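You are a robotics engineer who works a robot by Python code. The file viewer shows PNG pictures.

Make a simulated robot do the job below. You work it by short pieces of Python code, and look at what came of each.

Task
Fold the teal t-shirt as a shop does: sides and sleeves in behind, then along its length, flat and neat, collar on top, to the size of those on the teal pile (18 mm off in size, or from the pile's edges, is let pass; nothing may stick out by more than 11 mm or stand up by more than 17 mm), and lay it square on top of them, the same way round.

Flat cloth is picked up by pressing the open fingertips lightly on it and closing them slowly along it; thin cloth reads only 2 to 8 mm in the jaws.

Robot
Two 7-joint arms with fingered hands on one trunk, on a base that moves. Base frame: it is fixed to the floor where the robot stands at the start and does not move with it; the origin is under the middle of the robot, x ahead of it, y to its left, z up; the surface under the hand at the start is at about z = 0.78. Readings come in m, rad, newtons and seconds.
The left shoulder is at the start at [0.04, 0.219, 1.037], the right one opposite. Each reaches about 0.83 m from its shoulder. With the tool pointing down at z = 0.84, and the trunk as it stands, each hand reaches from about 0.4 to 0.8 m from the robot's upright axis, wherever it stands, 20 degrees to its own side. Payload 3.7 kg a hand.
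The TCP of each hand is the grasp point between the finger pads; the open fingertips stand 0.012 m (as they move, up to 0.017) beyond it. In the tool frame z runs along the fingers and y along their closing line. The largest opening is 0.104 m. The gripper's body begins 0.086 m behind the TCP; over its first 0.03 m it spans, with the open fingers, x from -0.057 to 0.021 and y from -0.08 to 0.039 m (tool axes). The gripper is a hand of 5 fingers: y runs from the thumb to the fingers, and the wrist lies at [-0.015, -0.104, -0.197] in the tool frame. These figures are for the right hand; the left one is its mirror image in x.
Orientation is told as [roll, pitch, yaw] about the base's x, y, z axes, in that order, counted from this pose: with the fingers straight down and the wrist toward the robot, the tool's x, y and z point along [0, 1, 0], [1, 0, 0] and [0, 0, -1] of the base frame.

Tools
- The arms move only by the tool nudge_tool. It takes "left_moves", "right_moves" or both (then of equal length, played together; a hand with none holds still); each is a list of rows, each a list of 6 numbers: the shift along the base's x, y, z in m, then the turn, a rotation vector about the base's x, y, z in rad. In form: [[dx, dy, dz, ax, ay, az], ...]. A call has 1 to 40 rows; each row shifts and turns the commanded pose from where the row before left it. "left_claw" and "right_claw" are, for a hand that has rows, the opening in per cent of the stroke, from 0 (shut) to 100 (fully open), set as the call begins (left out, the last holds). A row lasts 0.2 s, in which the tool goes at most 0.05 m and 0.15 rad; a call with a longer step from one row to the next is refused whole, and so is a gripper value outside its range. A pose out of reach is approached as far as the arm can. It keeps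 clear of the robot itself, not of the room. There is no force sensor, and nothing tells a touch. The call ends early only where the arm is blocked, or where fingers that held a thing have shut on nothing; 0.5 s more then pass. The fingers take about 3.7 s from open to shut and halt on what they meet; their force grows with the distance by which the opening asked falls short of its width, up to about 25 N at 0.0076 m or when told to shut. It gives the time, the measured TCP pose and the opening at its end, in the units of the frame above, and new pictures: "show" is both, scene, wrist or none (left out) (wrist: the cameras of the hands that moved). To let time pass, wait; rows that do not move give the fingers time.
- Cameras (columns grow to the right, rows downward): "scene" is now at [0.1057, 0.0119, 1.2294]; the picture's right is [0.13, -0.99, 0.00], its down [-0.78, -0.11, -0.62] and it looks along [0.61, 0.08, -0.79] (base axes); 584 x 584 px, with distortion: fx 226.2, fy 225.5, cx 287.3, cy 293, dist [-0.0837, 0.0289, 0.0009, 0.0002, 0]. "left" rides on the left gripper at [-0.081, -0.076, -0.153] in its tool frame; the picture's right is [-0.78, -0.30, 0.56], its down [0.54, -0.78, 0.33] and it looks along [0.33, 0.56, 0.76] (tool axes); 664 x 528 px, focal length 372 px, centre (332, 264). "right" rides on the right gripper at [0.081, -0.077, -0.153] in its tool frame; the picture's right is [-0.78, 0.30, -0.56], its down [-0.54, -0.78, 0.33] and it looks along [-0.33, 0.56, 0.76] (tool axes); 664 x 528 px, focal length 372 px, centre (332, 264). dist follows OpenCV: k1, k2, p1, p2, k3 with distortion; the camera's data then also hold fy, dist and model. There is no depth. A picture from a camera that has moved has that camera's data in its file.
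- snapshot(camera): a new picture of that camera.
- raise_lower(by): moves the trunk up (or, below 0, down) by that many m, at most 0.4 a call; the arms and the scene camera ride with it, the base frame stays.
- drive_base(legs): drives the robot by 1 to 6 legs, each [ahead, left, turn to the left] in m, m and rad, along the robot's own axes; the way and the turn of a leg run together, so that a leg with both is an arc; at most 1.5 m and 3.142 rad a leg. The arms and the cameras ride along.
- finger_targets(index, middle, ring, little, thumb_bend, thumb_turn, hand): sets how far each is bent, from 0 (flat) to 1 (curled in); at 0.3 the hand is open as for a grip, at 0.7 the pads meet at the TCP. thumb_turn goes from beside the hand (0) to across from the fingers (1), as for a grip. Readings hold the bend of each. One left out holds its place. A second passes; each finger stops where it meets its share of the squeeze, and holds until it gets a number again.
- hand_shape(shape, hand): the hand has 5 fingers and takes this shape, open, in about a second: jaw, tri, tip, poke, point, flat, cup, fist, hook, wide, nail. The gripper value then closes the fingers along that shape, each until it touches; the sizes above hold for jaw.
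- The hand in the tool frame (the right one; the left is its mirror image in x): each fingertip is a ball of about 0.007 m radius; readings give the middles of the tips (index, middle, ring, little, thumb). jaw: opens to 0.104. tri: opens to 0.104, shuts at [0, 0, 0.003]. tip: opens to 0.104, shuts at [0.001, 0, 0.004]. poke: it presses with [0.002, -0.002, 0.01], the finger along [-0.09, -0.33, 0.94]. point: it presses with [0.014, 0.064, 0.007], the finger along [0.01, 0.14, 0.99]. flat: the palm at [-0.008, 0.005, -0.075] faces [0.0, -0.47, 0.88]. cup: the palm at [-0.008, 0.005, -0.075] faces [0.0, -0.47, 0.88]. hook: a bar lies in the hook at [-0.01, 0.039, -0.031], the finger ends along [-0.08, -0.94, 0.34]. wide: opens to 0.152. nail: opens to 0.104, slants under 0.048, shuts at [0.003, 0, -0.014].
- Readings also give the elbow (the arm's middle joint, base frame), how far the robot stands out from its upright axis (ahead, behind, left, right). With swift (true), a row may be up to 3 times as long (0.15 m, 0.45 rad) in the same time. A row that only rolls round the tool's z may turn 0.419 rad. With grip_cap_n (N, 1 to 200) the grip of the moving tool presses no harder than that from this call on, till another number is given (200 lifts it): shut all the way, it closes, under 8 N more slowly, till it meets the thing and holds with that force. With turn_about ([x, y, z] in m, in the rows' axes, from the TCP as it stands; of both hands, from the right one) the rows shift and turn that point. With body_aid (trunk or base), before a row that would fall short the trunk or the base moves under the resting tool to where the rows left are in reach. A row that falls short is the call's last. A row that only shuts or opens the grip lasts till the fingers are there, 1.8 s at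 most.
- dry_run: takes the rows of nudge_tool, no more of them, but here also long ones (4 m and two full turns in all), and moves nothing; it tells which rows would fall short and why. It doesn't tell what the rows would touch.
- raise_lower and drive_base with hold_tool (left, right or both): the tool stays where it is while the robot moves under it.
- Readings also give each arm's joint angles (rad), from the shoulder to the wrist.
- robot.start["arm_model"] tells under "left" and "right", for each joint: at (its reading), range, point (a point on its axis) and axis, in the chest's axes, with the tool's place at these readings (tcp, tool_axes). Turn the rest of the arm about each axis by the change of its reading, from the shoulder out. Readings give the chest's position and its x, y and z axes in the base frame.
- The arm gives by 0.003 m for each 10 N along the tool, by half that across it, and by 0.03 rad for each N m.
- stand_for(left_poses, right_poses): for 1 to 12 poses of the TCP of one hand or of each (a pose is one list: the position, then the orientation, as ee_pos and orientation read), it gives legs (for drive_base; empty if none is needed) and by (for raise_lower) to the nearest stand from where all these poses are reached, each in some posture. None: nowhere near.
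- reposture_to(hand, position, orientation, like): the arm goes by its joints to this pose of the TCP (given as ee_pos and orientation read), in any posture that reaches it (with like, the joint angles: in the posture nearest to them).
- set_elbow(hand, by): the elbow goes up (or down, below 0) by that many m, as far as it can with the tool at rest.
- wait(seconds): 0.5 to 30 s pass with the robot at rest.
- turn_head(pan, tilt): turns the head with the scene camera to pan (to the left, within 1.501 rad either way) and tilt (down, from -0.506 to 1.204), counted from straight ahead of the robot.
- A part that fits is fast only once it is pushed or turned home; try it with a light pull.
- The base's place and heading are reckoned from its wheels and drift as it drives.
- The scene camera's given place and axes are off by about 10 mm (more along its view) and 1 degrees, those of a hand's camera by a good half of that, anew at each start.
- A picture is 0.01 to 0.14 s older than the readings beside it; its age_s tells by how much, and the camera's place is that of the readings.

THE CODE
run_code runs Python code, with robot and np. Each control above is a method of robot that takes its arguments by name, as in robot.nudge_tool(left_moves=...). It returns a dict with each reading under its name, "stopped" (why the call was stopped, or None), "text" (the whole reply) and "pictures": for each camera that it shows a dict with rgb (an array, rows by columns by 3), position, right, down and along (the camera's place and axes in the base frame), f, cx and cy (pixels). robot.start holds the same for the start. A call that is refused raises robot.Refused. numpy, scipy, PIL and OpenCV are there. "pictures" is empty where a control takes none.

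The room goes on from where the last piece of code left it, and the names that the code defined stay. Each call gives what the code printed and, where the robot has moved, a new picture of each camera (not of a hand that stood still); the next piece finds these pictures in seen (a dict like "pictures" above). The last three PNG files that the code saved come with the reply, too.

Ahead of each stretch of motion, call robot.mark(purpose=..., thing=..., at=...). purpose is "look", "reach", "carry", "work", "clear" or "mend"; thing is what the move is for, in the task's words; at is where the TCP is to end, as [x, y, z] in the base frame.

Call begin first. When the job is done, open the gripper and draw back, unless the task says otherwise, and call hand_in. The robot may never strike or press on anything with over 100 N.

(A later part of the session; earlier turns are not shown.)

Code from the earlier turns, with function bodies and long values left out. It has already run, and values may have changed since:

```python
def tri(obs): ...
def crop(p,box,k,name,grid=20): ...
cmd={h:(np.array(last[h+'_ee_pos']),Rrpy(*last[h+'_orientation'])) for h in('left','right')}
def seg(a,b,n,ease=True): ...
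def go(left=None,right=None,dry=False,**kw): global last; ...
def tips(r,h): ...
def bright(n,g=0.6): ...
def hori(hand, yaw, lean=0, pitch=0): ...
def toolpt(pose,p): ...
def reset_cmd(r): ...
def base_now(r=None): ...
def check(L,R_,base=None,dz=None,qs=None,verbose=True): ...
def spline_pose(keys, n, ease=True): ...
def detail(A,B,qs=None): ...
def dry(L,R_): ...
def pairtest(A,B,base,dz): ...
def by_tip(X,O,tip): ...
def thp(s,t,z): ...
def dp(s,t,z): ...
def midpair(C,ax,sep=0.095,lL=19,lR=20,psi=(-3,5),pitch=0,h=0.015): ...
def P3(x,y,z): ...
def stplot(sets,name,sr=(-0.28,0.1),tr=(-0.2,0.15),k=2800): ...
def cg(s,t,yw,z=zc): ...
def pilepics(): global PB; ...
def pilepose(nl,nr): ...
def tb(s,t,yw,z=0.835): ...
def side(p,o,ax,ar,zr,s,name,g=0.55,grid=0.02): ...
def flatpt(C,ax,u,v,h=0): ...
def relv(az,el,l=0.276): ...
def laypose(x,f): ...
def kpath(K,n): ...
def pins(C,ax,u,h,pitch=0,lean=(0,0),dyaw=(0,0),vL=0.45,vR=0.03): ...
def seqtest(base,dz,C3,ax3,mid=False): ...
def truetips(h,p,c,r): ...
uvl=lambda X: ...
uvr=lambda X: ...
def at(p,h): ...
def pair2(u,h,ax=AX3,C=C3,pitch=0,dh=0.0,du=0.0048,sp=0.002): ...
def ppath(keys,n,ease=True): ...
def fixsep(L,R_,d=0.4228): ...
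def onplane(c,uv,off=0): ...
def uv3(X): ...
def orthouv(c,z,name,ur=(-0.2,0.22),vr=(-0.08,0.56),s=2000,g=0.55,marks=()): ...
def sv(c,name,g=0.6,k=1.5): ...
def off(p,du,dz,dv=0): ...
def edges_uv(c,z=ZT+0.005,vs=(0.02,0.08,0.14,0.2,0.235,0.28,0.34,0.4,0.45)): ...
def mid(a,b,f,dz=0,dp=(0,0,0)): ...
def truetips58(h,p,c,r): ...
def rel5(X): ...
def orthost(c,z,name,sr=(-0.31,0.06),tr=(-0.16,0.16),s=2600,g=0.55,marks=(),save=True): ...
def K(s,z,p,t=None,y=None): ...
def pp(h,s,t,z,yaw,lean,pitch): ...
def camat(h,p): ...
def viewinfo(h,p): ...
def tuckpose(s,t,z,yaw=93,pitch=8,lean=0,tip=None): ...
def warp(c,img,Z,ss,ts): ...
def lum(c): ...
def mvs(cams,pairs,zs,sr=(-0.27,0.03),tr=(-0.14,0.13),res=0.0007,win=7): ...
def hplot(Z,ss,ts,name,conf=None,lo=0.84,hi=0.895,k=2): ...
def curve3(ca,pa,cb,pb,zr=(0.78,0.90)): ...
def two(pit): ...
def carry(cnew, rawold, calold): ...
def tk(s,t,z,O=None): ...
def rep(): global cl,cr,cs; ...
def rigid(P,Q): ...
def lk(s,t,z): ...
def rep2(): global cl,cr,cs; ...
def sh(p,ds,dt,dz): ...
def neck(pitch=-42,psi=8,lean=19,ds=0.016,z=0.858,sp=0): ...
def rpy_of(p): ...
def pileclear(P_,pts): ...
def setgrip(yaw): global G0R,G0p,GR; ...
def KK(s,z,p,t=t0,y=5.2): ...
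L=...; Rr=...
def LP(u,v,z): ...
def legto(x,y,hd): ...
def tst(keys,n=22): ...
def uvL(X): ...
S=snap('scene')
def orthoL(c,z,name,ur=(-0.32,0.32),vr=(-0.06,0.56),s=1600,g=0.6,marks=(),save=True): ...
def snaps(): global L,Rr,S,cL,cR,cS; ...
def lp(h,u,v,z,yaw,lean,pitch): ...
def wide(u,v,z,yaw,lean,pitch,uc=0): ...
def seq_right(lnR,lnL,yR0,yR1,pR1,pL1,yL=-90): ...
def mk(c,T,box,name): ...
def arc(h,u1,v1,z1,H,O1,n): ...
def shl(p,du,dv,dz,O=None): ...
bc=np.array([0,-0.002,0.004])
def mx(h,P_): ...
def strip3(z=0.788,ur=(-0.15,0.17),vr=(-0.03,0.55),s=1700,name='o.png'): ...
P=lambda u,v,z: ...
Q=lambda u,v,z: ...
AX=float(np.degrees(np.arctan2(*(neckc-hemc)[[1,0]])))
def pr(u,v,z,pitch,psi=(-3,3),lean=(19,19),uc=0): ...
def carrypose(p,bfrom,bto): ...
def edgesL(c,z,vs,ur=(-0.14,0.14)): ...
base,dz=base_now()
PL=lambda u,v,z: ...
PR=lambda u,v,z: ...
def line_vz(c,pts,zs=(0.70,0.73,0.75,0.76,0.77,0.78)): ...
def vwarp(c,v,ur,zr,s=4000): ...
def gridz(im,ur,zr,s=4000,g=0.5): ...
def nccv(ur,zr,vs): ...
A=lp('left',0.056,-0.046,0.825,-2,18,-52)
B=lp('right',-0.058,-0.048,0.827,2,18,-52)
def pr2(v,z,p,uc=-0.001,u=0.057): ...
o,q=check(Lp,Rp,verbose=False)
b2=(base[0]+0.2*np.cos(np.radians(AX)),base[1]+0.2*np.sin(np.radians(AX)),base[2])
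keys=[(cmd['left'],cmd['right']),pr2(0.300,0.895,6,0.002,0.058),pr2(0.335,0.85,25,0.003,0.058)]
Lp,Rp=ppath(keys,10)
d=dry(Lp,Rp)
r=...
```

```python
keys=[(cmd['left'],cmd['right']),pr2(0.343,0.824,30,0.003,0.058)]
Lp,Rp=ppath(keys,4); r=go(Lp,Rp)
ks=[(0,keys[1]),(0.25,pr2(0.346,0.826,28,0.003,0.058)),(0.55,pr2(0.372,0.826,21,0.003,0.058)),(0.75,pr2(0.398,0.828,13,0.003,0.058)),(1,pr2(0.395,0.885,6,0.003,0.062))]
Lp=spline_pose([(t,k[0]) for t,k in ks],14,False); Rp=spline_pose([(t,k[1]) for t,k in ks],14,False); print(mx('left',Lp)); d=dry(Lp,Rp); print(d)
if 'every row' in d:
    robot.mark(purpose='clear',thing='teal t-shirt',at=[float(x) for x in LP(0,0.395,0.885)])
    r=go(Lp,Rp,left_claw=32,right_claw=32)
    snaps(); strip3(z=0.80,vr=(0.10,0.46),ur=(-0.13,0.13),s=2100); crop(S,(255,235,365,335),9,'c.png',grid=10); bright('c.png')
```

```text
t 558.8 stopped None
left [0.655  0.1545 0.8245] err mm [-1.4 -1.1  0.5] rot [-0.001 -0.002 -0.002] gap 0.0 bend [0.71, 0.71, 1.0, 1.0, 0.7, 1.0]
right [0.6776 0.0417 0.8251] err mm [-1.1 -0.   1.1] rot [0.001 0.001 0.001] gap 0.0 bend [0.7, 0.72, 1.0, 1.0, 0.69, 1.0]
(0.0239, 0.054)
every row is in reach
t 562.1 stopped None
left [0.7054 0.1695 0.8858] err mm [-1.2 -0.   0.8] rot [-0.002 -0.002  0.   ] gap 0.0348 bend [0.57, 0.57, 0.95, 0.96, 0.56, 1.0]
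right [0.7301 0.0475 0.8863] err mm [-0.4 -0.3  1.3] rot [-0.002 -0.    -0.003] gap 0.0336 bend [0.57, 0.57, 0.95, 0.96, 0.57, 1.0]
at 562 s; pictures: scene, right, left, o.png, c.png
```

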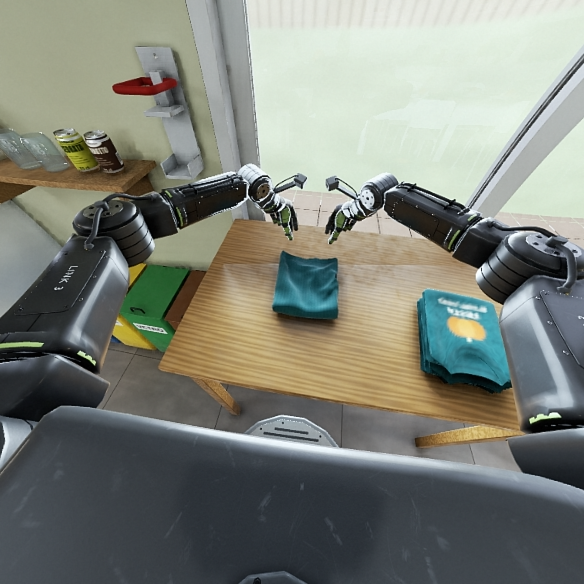

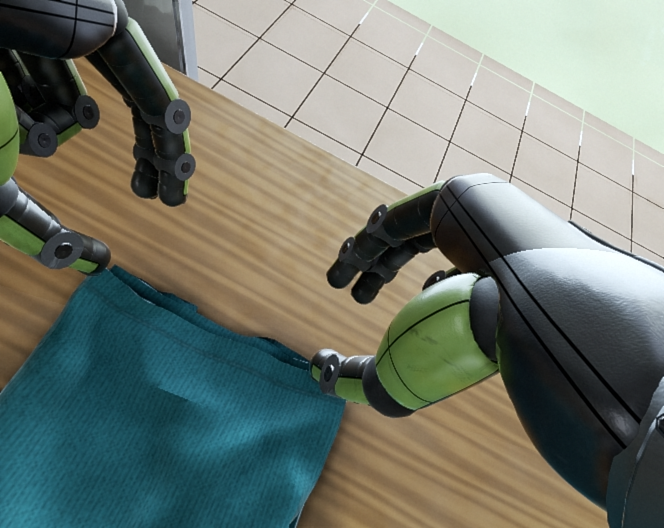

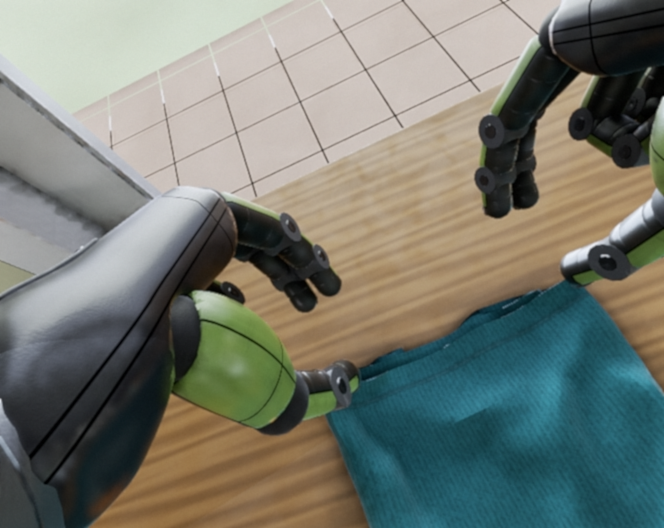

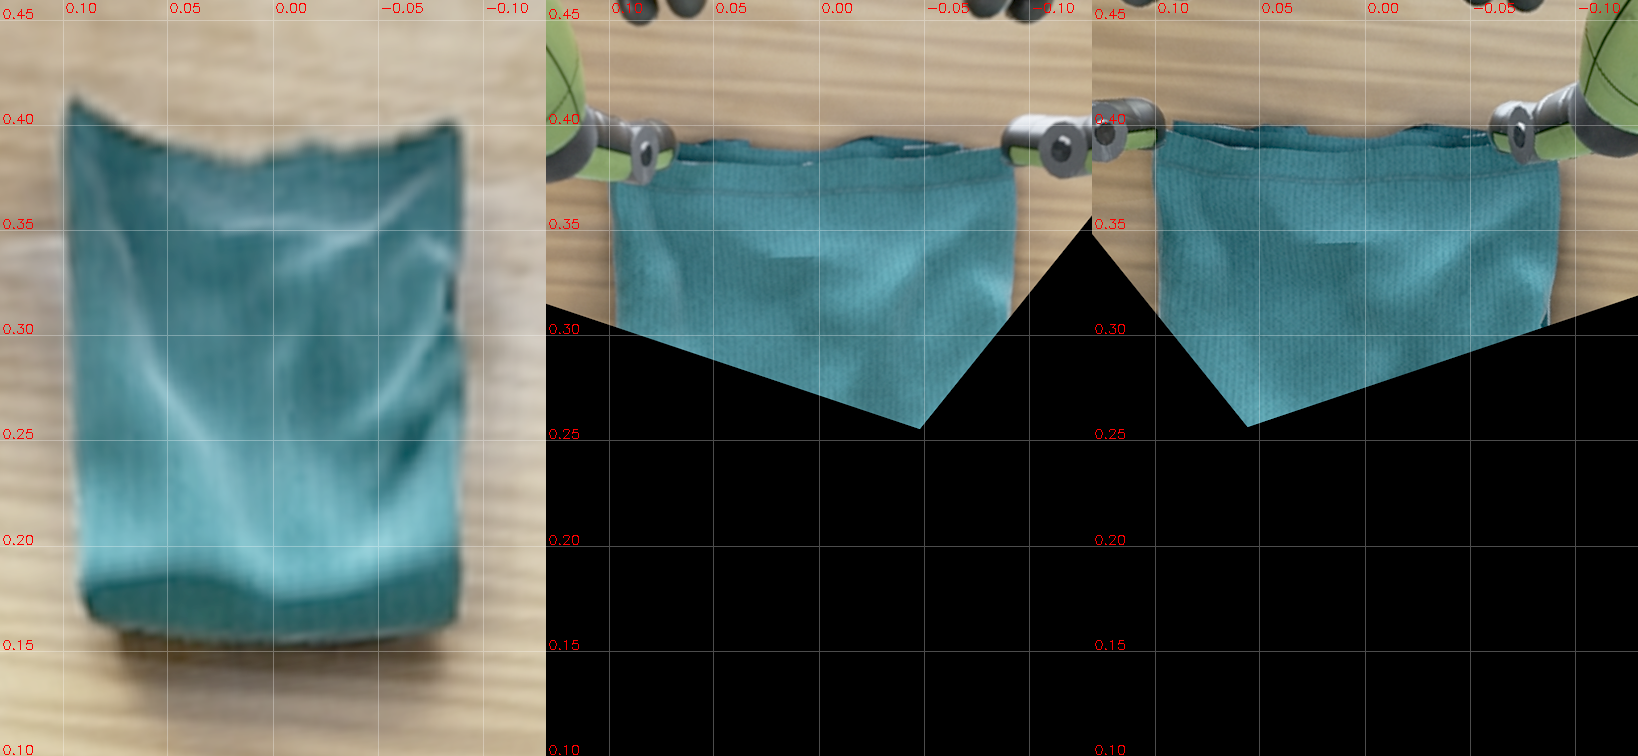

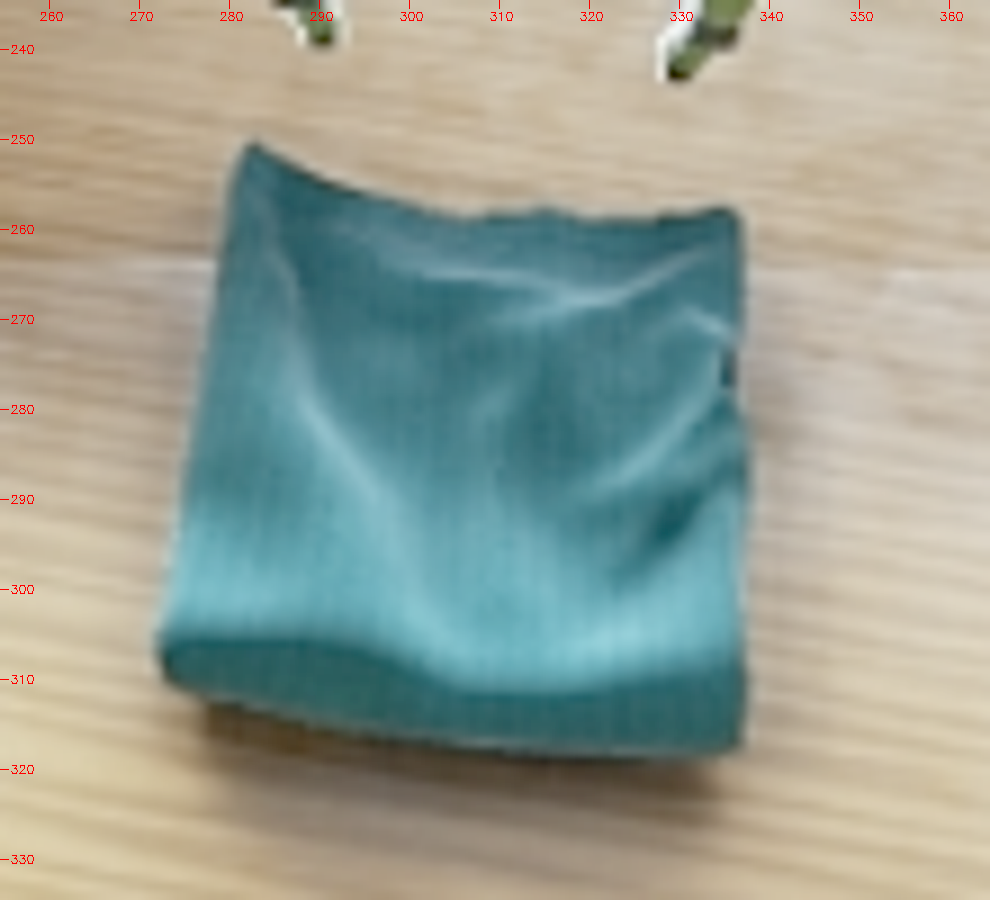

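```python
base,dz=base_now(); print(base,dz)
palmL=np.array([0.008,0.005,-0.075])
def flatL(u,v,z,yaw=-90,pitch=-28): return by_tip(LP(u,v,z),hori('left',AX+yaw,0,pitch),palmL)
for v in(0.17,0.26,0.36):
    A=flatL(0.04,v,0.79); B=lp('right',-0.2,0.27,0.90,50,10,-10); print(v,pairtest(A,B,base,dz),detail(A,B)[1:],'wrist',toolpt(A,[0.015,-0.104,-0.197])[2].round(3),'cam',toolpt(A,[-0.083,-0.082,-0.162])[2].round(3),'tcp',A[0][2].round(3))
print(robot.start['text'][:1500] if 'text' in robot.start else '')
```

```text
(0.0648, -0.0195, np.float64(10.886198107485642)) 0.08079999999999998
0.17 (0, 0, 207) ({'left': 0, 'right': 0}, array([0.22, 0.4 , 0.93]), array([ 0.38, -0.44,  1.08]), array([ 0.77,  0.59, -1.23,  1.42,  2.14, -0.76, -1.46]), array([ 1.34,  0.97, -1.39,  1.52,  1.96, -0.86, -0.49])) wrist 0.847 cam 0.826 tcp 0.721
0.26 (0, 0, 191) ({'left': 0, 'right': 0}, array([0.28, 0.34, 0.93]), array([ 0.38, -0.44,  1.08]), array([ 0.88,  0.35, -1.11,  0.9 ,  2.17, -1.02, -1.61]), array([ 1.34,  0.97, -1.39,  1.52,  1.96, -0.86, -0.49])) wrist 0.847 cam 0.826 tcp 0.721
0.36 (36, 0, 210) ({'left': 36, 'right': 0}, array([0.33, 0.27, 0.97]), array([ 0.38, -0.44,  1.08]), array([ 1.05,  0.1 , -1.02,  0.35,  2.14, -1.15, -1.8 ]), array([ 1.34,  0.97, -1.39,  1.52,  1.96, -0.86, -0.49])) wrist 0.847 cam 0.826 tcp 0.721
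time_s: 0.0
left_ee_pos: [0.4985, 0.3024, 1.0975]
left_orientation: [-0.007, 0.007, 0.007]
left_finger_gap: 0.1036
left_shape: jaw
left_bend: [0.3, 0.3, 0.3, 0.3, 0.3, 0.97]
left_fingertips: [[-0.0058, 0.0586, 0.0026], [0.0107, 0.0595, 0.0044], [0.028, 0.06, -0.0002], [0.0422, 0.0572, -0.0191], [-0.0003, -0.0597, 0.0024]]
left_joint angles: [1.991, 0.976, -1.272, 1.621, 1.456, -1.693, 0.63]
left_elbow: [0.2149, 0.4709, 1.122]
right_ee_pos: [0.4477, -0.1812, 1.0563]
right_orientation: [0.005, -0.002, -0.005]
right_finger_gap: 0.1036
right_shape: jaw
right_bend: [0.3, 0.3, 0.3, 0.3, 0.3, 0.97]
right_fingertips: [[0.0063, 0.0584, 0.0035], [-0.0108, 0.059, 0.0045], [-0.0277, 0.0589, 0.0001], [-0.0429, 0.0569, -0.019], [-0.0003, -0.0593, 0.0022]]
right_joint angles: [1.988, 0.852, -1.312, 1.967, 1.463, -1.703, 1.096]
right_elbow: [0.2418, -0.4448, 1.1319]
trunk travel left (down, up): [-0.274, 0.197]
robot x, y, heading: [-0.0003, 0.0028, 0.003]
stands out: [0.58, 0.41, 0.54, 0.51]
chest position: [0.0017, 0.0005, 1.0365]
chest axes: [[1.0, 0.0, -0.0014], [0.0, 1.0, -0.0004], [0.0014, 0.0004, 1.0]]
head pan, tilt: [0.134, 0.902]
at 562 s; pictures: none, as the robot has not moved
```

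```python
for n,obs in dict(cL=[(cS,(282.6,250.3)),(cR,(113,267))],cR=[(cS,(335.5,257.6)),(cL,(572,283))],mid=[(cL,(447,347)),(cR,(222,343))],flapR=[(cL,(477,309)),(cR,(258,336))]).items():
    X,e_=tri(obs); print(n,uvL(X).round(3),X[2].round(3),np.round(e_,4))
tL=np.array(r['left_fingertips']); tR=np.array(r['right_fingertips'])
OL=hori('left',AX-2,14,-10); OR=hori('right',AX+2,14,-10)
PL=lambda u,v,z: by_tip(LP(u,v,z),OL,tL[4]); PR=lambda u,v,z: by_tip(LP(u,v,z),OR,tR[4])
Lk=[(0,cmd['left']),(0.5,PL(0.083,0.366,0.825)),(1,PL(0.084,0.368,0.789))]; Rk=[(0,cmd['right']),(0.5,PR(-0.076,0.368,0.825)),(1,PR(-0.077,0.370,0.792))]
Lp=spline_pose(Lk,8); Rp=spline_pose(Rk,8); d=dry(Lp,Rp); print(d)
if 'every row' in d:
    robot.mark(purpose='work',thing='teal t-shirt',at=[float(x) for x in Lp[-1][0]])
    r=go(Lp+[Lp[-1]],Rp+[Rp[-1]]); print(tips(r,'left')[[0,1,4],2],tips(r,'right')[[0,1,4],2])
    A=lp('left',0.066,0.19,0.875,-3,17,0); B=lp('right',-0.066,0.19,0.875,3,17,0)
    Lp=spline_pose([(0,cmd['left']),(0.35,PL(0.083,0.36,0.85)),(1,A)],12); Rp=spline_pose([(0,cmd['right']),(0.35,PR(-0.076,0.36,0.85)),(1,B)],12)
    r=go(Lp,Rp)
    snaps(); strip3(z=0.80,vr=(0.10,0.46),ur=(-0.13,0.13),s=2100); sv(L,'l.png'); sv(Rr,'r.png')
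```

```text
cL [0.09 0.4 ] 0.81 [0.0036 0.0036]
cR [-0.081  0.383] 0.817 [0.0009 0.0009]
mid [0.003 0.386] 0.784 [0.0018 0.0018]
flapR [-0.019  0.391] 0.827 [0.0013 0.0013]
every row is in reach
t 564.0 stopped None
left [0.6982 0.1873 0.7998] err mm [-1.5 -0.7  3.7] rot [ 0.    -0.     0.001] gap 0.0352 bend [0.57, 0.57, 0.95, 0.96, 0.56, 1.0]
right [0.7303 0.0286 0.8018] err mm [-1.7 -0.7  2.6] rot [-0.    -0.001  0.   ] gap 0.034 bend [0.57, 0.57, 0.95, 0.96, 0.57, 1.0]
[0.80183746 0.79737113 0.79353155] [0.80462104 0.800866   0.79454369]
t 566.8 stopped None
left [0.5039 0.1307 0.8756] err mm [-1.4 -0.3  0.6] rot [0.002 0.    0.006] gap 0.0324 bend [0.57, 0.57, 0.95, 0.96, 0.59, 1.0]
right [5.299e-01 7.000e-04 8.763e-01] err mm [-0.8 -0.8  1.3] rot [ 0.004 -0.001 -0.001] gap 0.0344 bend [0.57, 0.57, 0.95, 0.96, 0.57, 1.0]
at 567 s; pictures: scene, right, left, o.png, l.png, r.png
```

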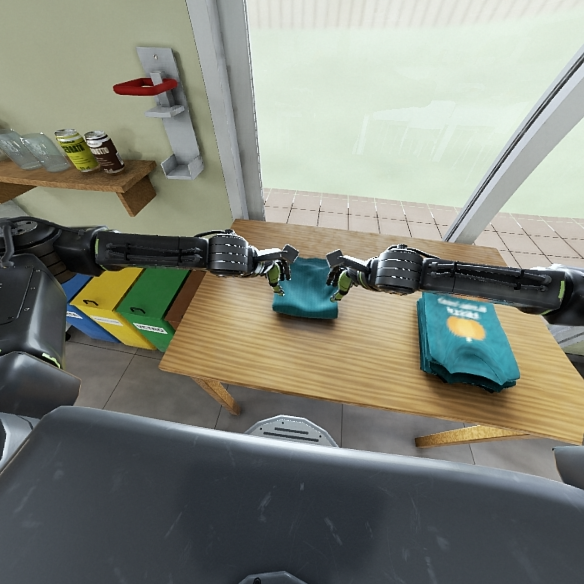

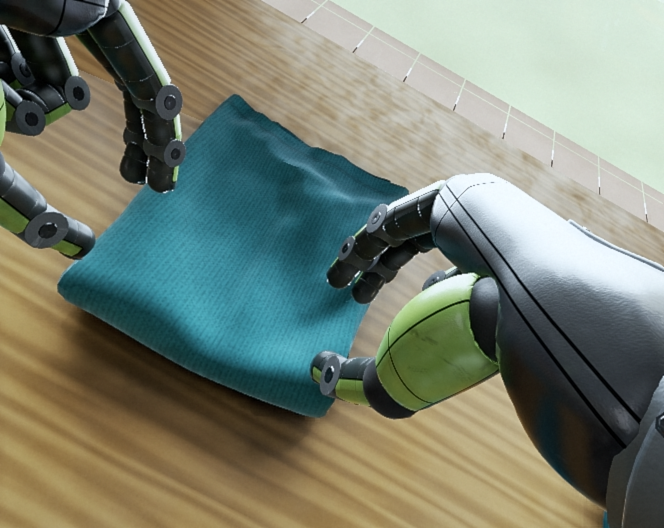

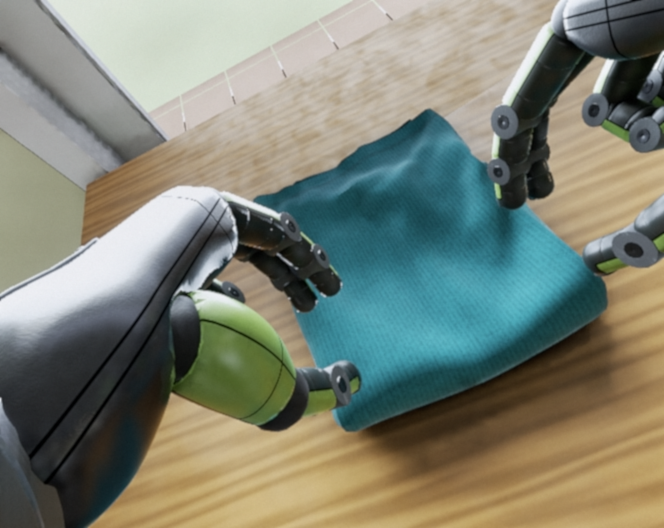

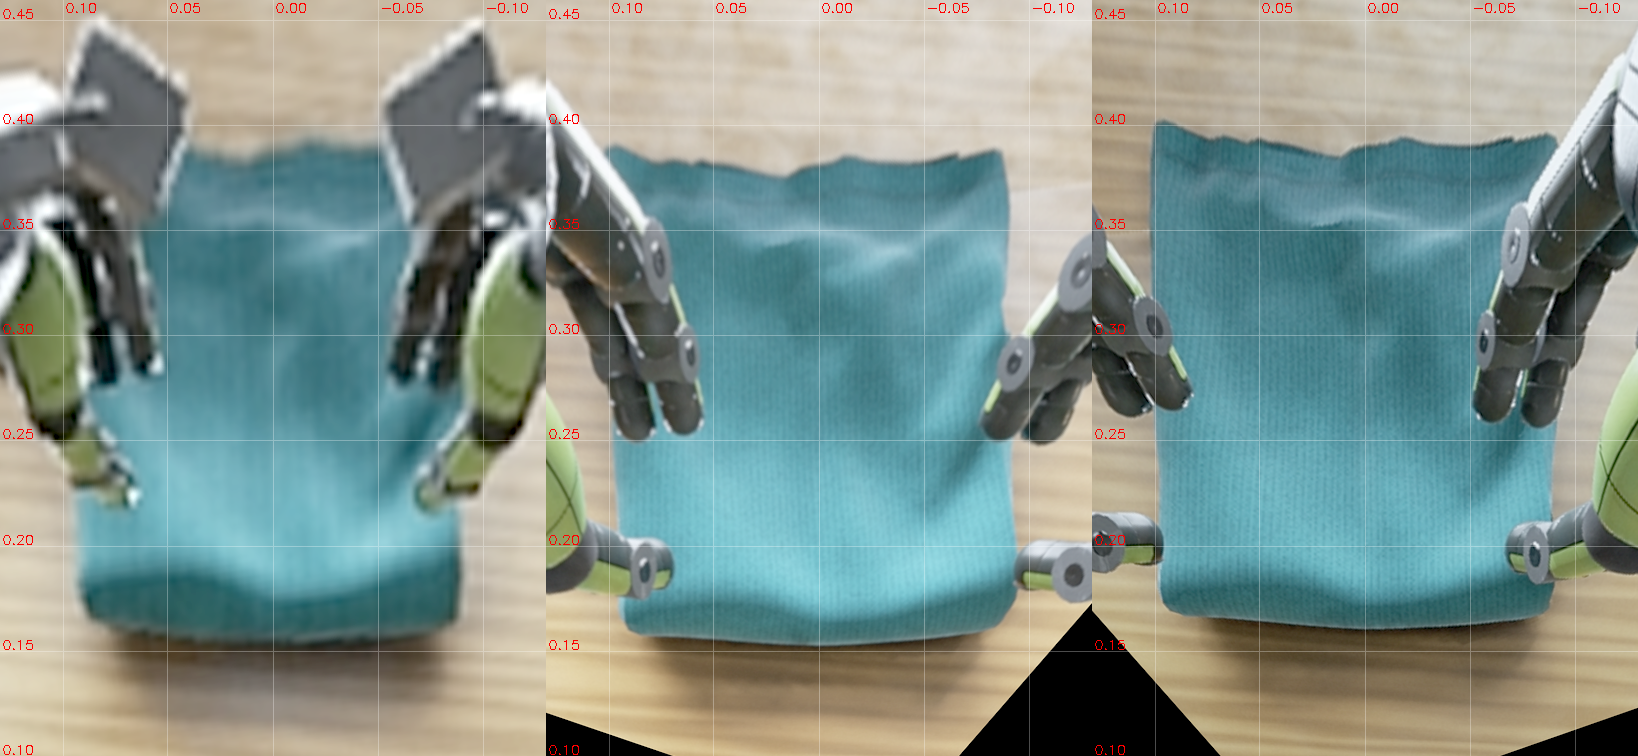

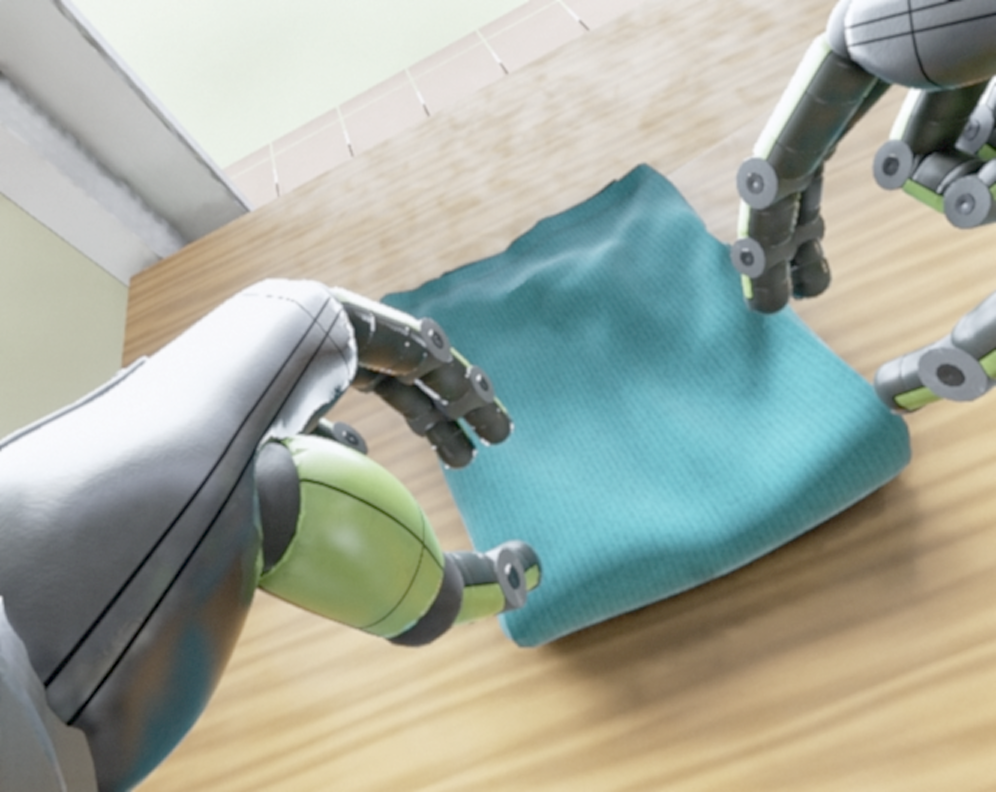

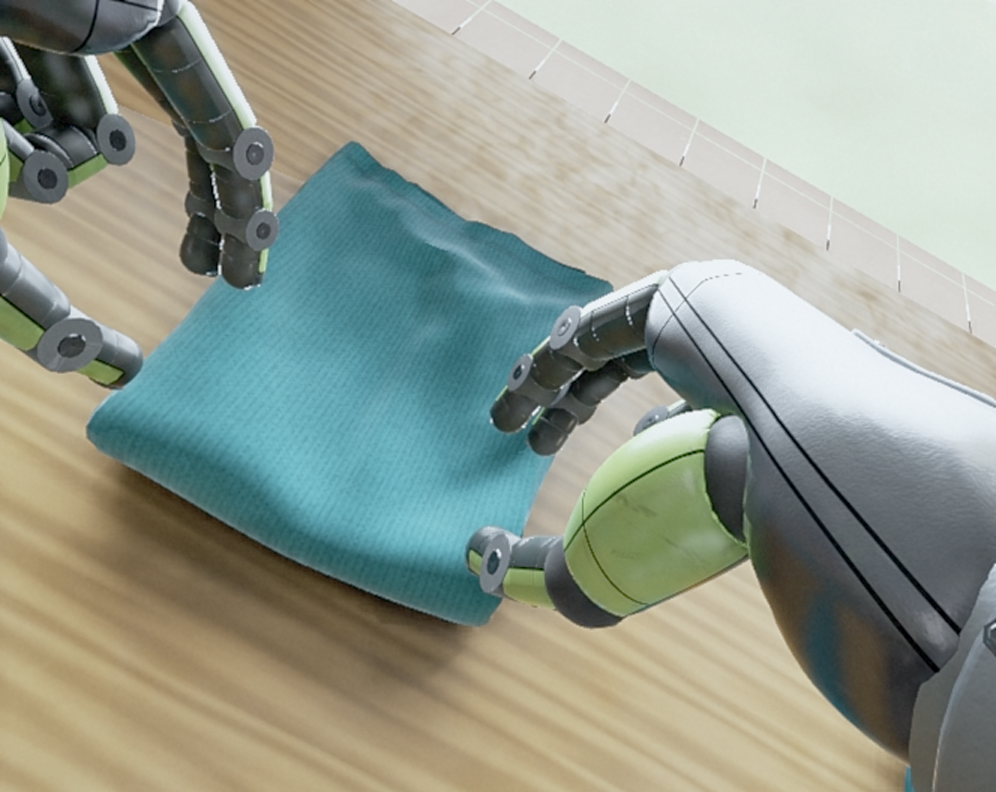

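```python
V2=dict(scene=cS,left=cL,right=cR)
OL=hori('left',AX-3,12,0); OR=hori('right',AX+3,12,0)
PL=lambda u,v,z: by_tip(LP(u,v,z),OL,bc); PR=lambda u,v,z: by_tip(LP(u,v,z),OR,bc)
print(detail(PL(0.07,0.17,0.79),PR(-0.066,0.17,0.79))[0])
Lp=spline_pose([(0,cmd['left']),(0.55,PL(0.071,0.168,0.84)),(1,PL(0.071,0.168,0.791))],11); Rp=spline_pose([(0,cmd['right']),(0.55,PR(-0.067,0.172,0.84)),(1,PR(-0.067,0.172,0.794))],11)
r=go(Lp+[Lp[-1]]*2,Rp+[Rp[-1]]*2,left_claw=0,right_claw=0); print(tips(r,'left')[[0,1,4],2],tips(r,'right')[[0,1,4],2])
A=lp('left',0.066,0.19,0.875,-3,17,0); B=lp('right',-0.066,0.19,0.875,3,17,0)
Lp=spline_pose([(0,cmd['left']),(0.5,PL(0.071,0.17,0.835)),(1,A)],6); Rp=spline_pose([(0,cmd['right']),(0.5,PR(-0.067,0.174,0.835)),(1,B)],6)
r=go(Lp,Rp)
snaps(); strip3(z=0.80,vr=(0.10,0.46),ur=(-0.13,0.13),s=2100); sv(L,'l.png'); sv(Rr,'r.png')
```

```text
[(9, 'cam', 'cam'), (30, 'brk', 'cam'), (30, 'cam', 'brk')]
t 569.9 stopped None
left [0.4828 0.1322 0.7972] err mm [-1.8 -0.5  2.3] rot [-0.004  0.001  0.001] gap 0.0 bend [0.71, 0.74, 1.0, 1.0, 0.75, 1.0]
right [ 0.5144 -0.0029  0.8014] err mm [-1.   0.4  3.5] rot [ 0.    -0.002 -0.002] gap 0.0 bend [0.71, 0.72, 1.0, 1.0, 0.73, 1.0]
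[0.79626801 0.79552911 0.79592515] [0.8001907  0.79654535 0.80039661]
t 571.8 stopped None
left [0.5037 0.1308 0.8761] err mm [-1.6 -0.2  1.1] rot [-0.001 -0.004  0.003] gap 0.0 bend [0.7, 0.73, 1.0, 1.0, 0.73, 1.0]
right [0.53   0.0011 0.8766] err mm [-0.7 -0.4  1.6] rot [-0.005  0.002  0.002] gap 0.0 bend [0.7, 0.71, 1.0, 1.0, 0.72, 1.0]
at 572 s; pictures: scene, right, left, o.png, l.png, r.png
```

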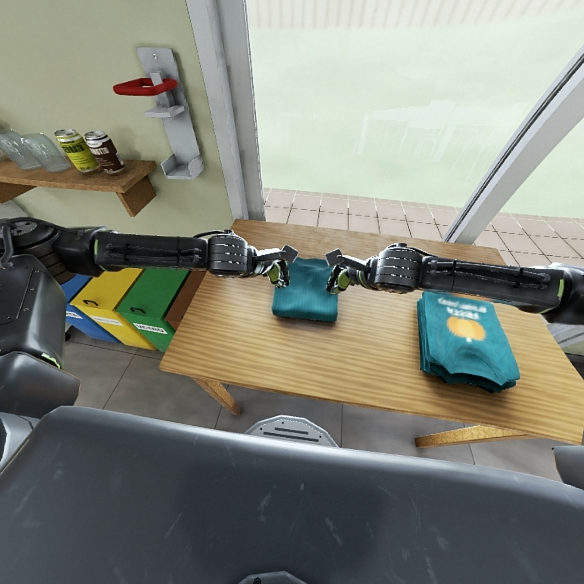

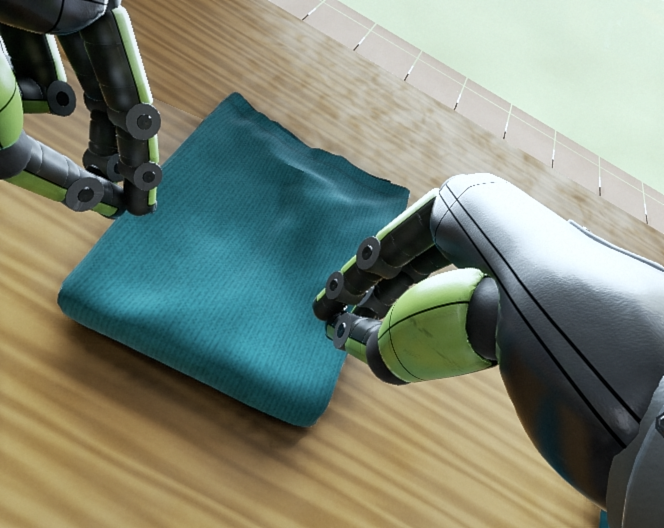

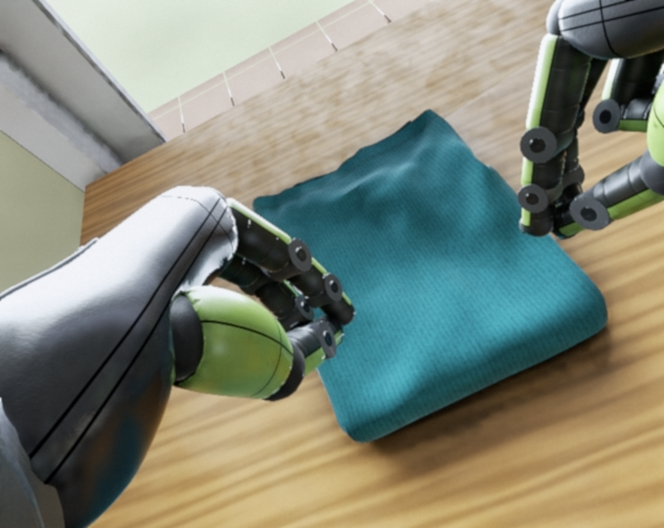

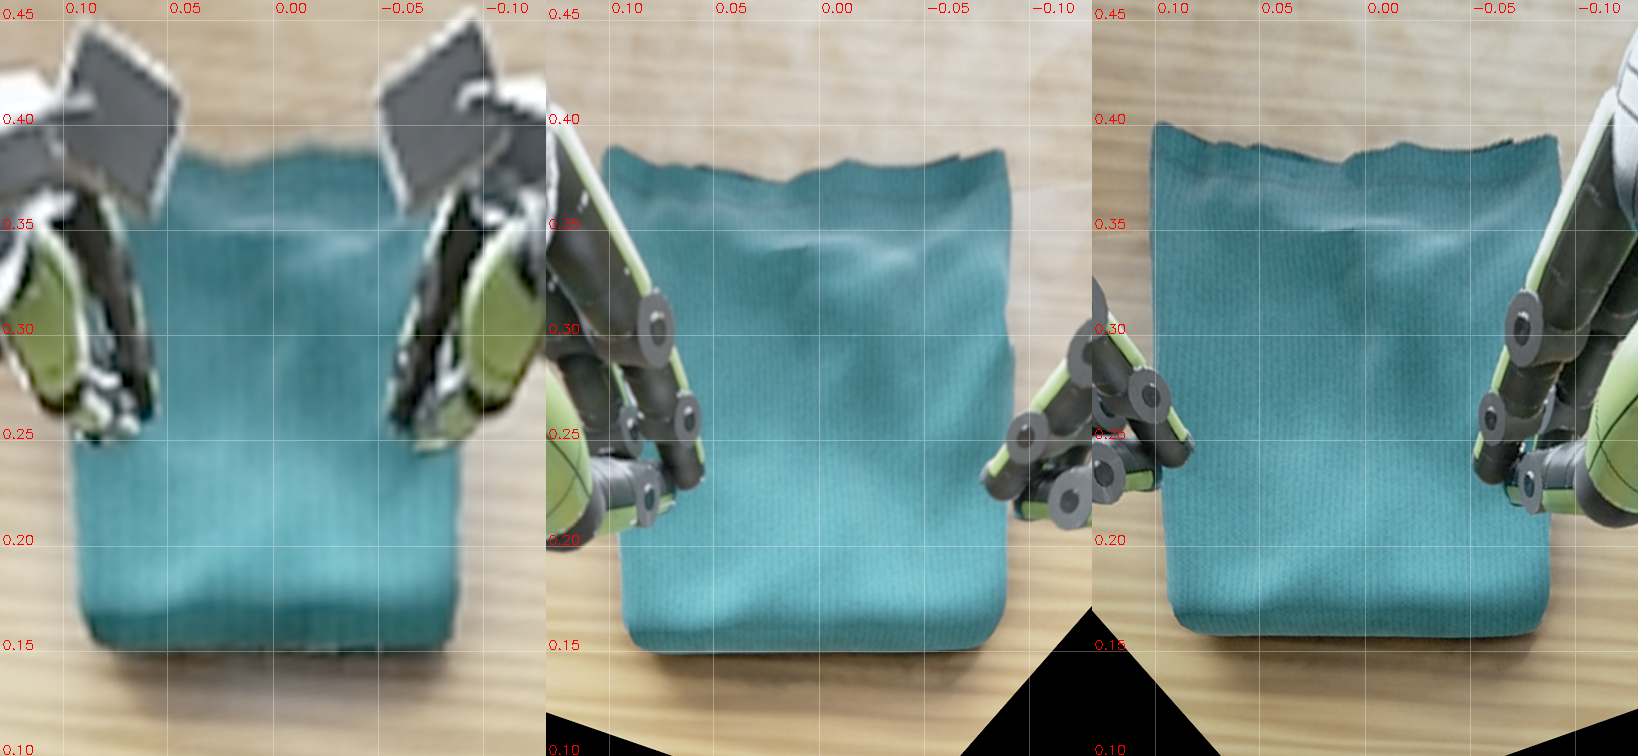

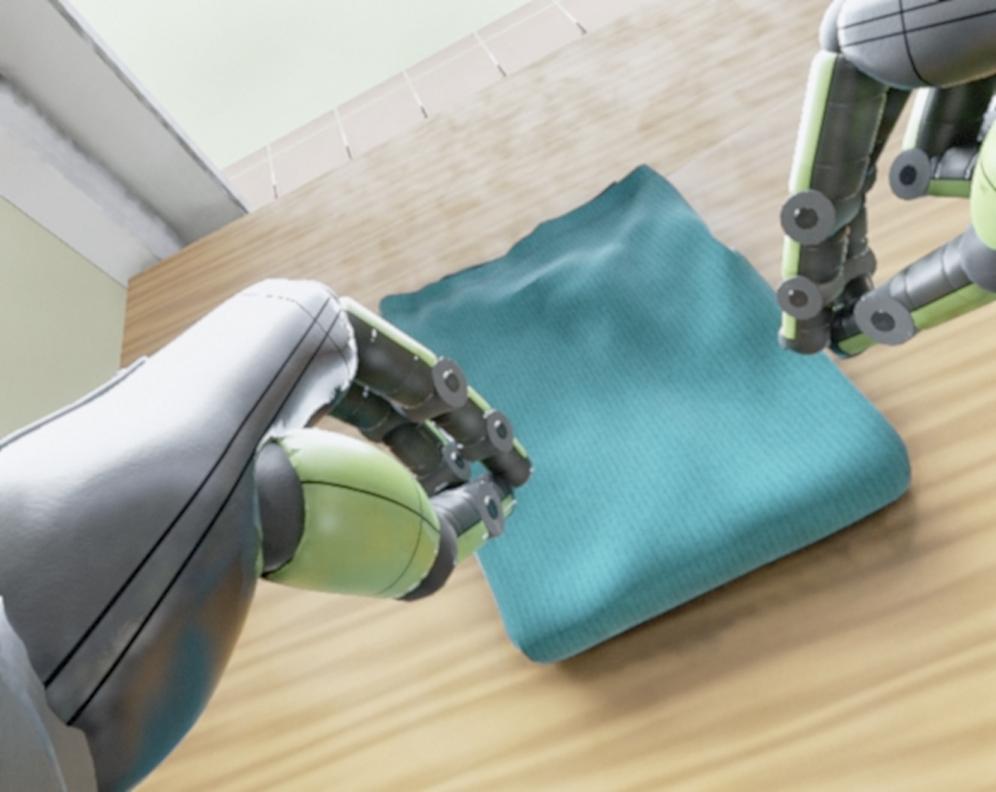

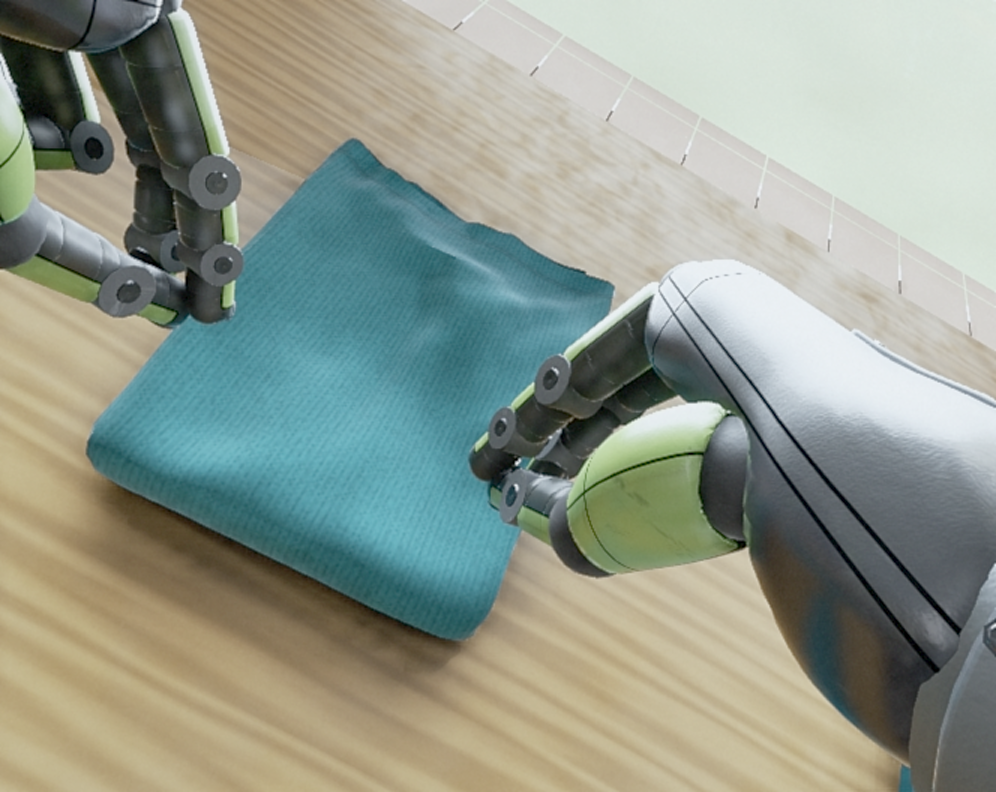

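```python
t55L=np.array([[-0.0099,0.0365,0.0035],[0.009,0.0365,0.0036],[0,0,0],[0,0,0],[0.0005,-0.038,0.003]]); t55R=t55L*[-1,1,1]
OL=hori('left',AX-7,10,-1.5); OR=hori('right',AX+7,10,-1.5)
cl=(t55L[1]+t55L[4])/2; cr=(t55R[1]+t55R[4])/2
PL=lambda u,v,z: by_tip(LP(u,v,z),OL,cl); PR=lambda u,v,z: by_tip(LP(u,v,z),OR,cr)
A=PL(0.084,0.29,0.79); B=PR(-0.078,0.295,0.793); print(detail(A,B)[0],[ (uvL(toolpt(A,x)).round(3).tolist(),toolpt(A,x)[2].round(4)) for x in t55L[[0,1,4]]])
Lp=spline_pose([(0,cmd['left']),(0.6,PL(0.085,0.29,0.845)),(1,PL(0.085,0.29,0.7905))],12); Rp=spline_pose([(0,cmd['right']),(0.6,PR(-0.078,0.295,0.845)),(1,PR(-0.078,0.295,0.7935))],12)
Lp+=[Lp[-1]]; Rp+=[Rp[-1]]
L2=spline_pose([(0,Lp[-1]),(0.33,PL(0.085,0.286,0.828)),(0.67,PL(0.083,0.25,0.828)),(1,PL(0.083,0.246,0.791))],10); R2=spline_pose([(0,Rp[-1]),(0.33,PR(-0.078,0.291,0.83)),(0.67,PR(-0.077,0.255,0.83)),(1,PR(-0.077,0.251,0.794))],10)
print(mx('left',Lp+L2))
r=go(Lp,Rp,left_claw=55,right_claw=55); print(tips(r,'left')[[0,1,4],2],tips(r,'right')[[0,1,4],2])
r=go(L2,R2); print(tips(r,'left')[[0,1,4],2],tips(r,'right')[[0,1,4],2])
snaps(); strip3(z=0.795,vr=(0.10,0.46),ur=(-0.13,0.13),s=2100)
```

```text
[(26, 'cam', 'cam'), (47, 'cam', 'brk'), (48, 'brk', 'cam')] [([0.065, 0.325], np.float64(0.7933)), ([0.084, 0.327], np.float64(0.7899)), ([0.084, 0.253], np.float64(0.7901))]
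(0.0197, 0.028)
t 574.9 stopped None
left [0.5997 0.164  0.7988] err mm [-1.  -0.9  4.2] rot [-0.003 -0.002  0.001] gap 0.0572 bend [0.48, 0.48, 0.95, 0.96, 0.48, 1.0]
right [0.6346 0.014  0.8024] err mm [-0.8 -0.   4.8] rot [ 0.     0.    -0.002] gap 0.0576 bend [0.48, 0.48, 0.95, 0.96, 0.48, 1.0]
[0.79727618 0.7941617  0.79445128] [0.80162242 0.79851214 0.79810835]
t 577.4 stopped None
left [0.5564 0.1542 0.7989] err mm [-1.5 -0.2  3.8] rot [-0.001 -0.005  0.001] gap 0.0572 bend [0.48, 0.49, 0.95, 0.96, 0.48, 1.0]
right [0.5904 0.0064 0.8022] err mm [-1.7 -0.1  4.1] rot [ 0.001 -0.004 -0.002] gap 0.0572 bend [0.48, 0.48, 0.95, 0.96, 0.48, 1.0]
[0.79746177 0.79438432 0.79486585] [0.80155631 0.79786736 0.79775977]
at 578 s; pictures: scene, right, left, o.png
```

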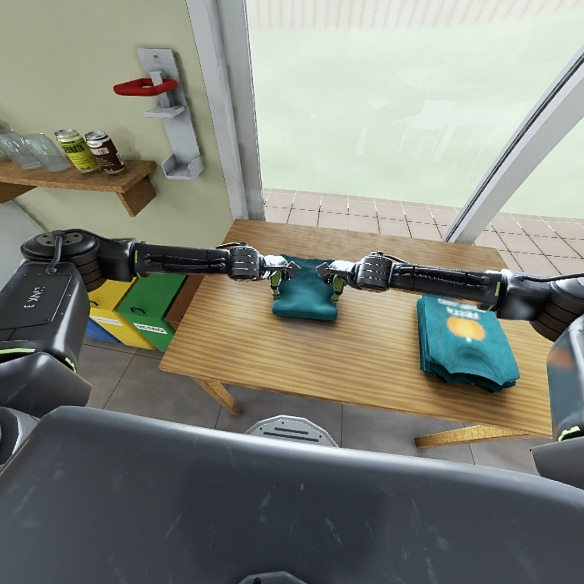

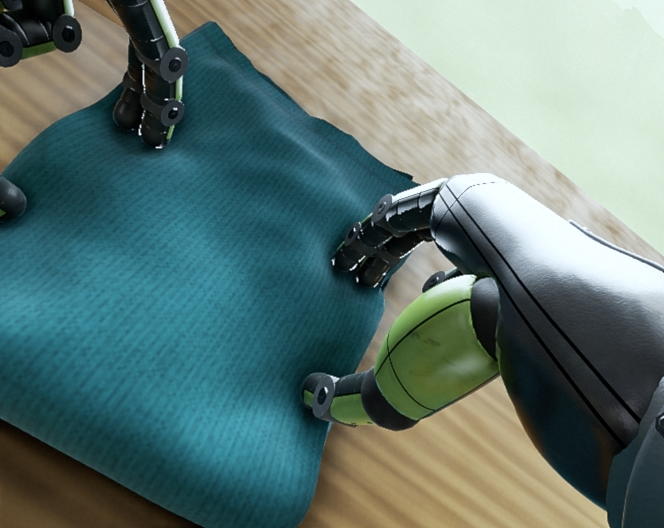

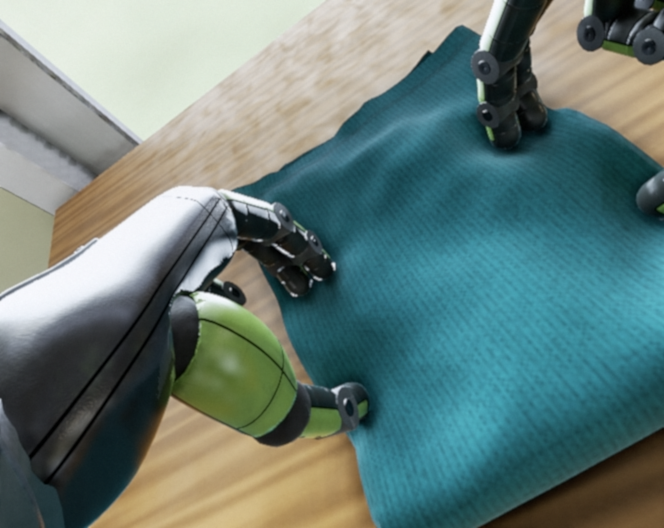

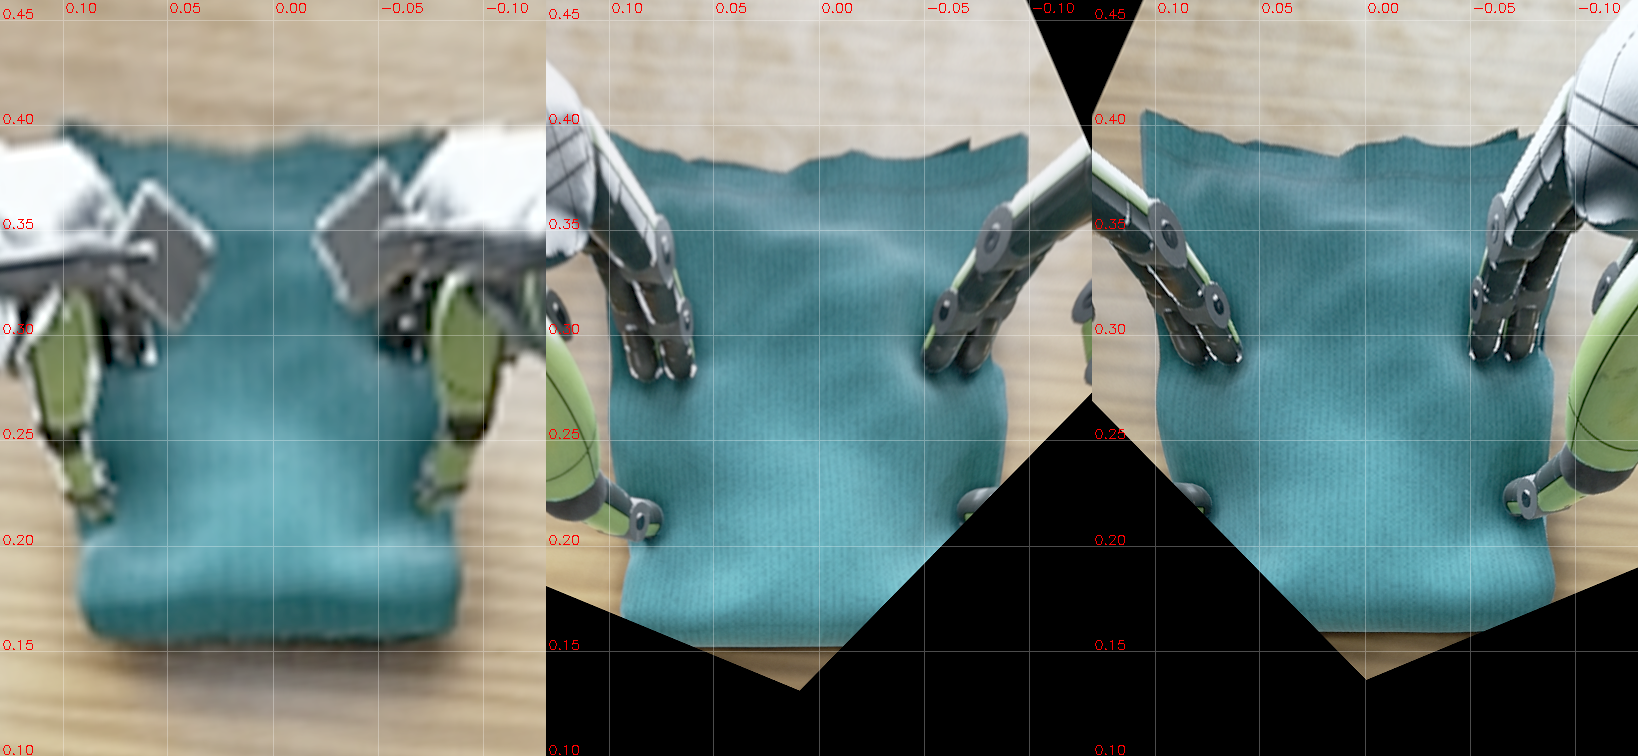

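```python
r=go([shl(cmd['left'],0,0,0.001)],[shl(cmd['right'],0,0,0.001)])
zc={h:cmd[h][0][2] for h in cmd}; p0={h:cmd[h][0].copy() for h in cmd}
robot.mark(purpose='carry',thing='teal t-shirt',at=[float(x) for x in LP(0,0.03,0.797)])
r=robot.drive_base(legs=[[-0.20,0.0,0.0]]); last=r; print(r['robot x, y, heading'],r['stopped']); print(r['text'][:300])
for h in cmd: print(h,uvL(np.array(r[h+'_ee_pos'])),r[h+'_ee_pos'][2],zc[h],uvL(p0[h]))
snaps(); strip3(z=0.795,vr=(-0.10,0.26),ur=(-0.13,0.13),s=2100)
```

```text
t 578.4 stopped None
left [0.5568 0.154  0.7993] err mm [-1.1 -0.4  3.2] rot [-0.001 -0.003  0.   ] gap 0.0576 bend [0.47, 0.48, 0.95, 0.96, 0.48, 1.0]
right [0.5906 0.0067 0.8023] err mm [-1.5  0.2  3.2] rot [ 0.001 -0.002 -0.003] gap 0.0572 bend [0.48, 0.48, 0.95, 0.96, 0.48, 1.0]
[-0.1274, -0.0575, 0.189] None
time_s: 582.5
left_ee_pos: [0.3627, 0.1173, 0.7978]
left_orientation: [-0.176, -0.028, 0.075]
left_finger_gap: 0.038
left_shape: tri
left_bend: [0.57, 0.58, 0.98, 0.99, 0.57, 1.0]
left_fingertips: [[-0.0079, 0.0255, 0.0032], [0.0084, 0.0239, 0.002], [0.0252, -0.008, -0.0606], [0.0361, -0.0084, -0.06
left [0.08006824 0.0474463 ] 0.7978 0.7960929308440762 [0.07884743 0.24613804]
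right [-0.07072888  0.05246908] 0.8015 0.7990929308440762 [-0.07284743  0.25113804]
at 583 s; pictures: scene, right, left, o.png
```

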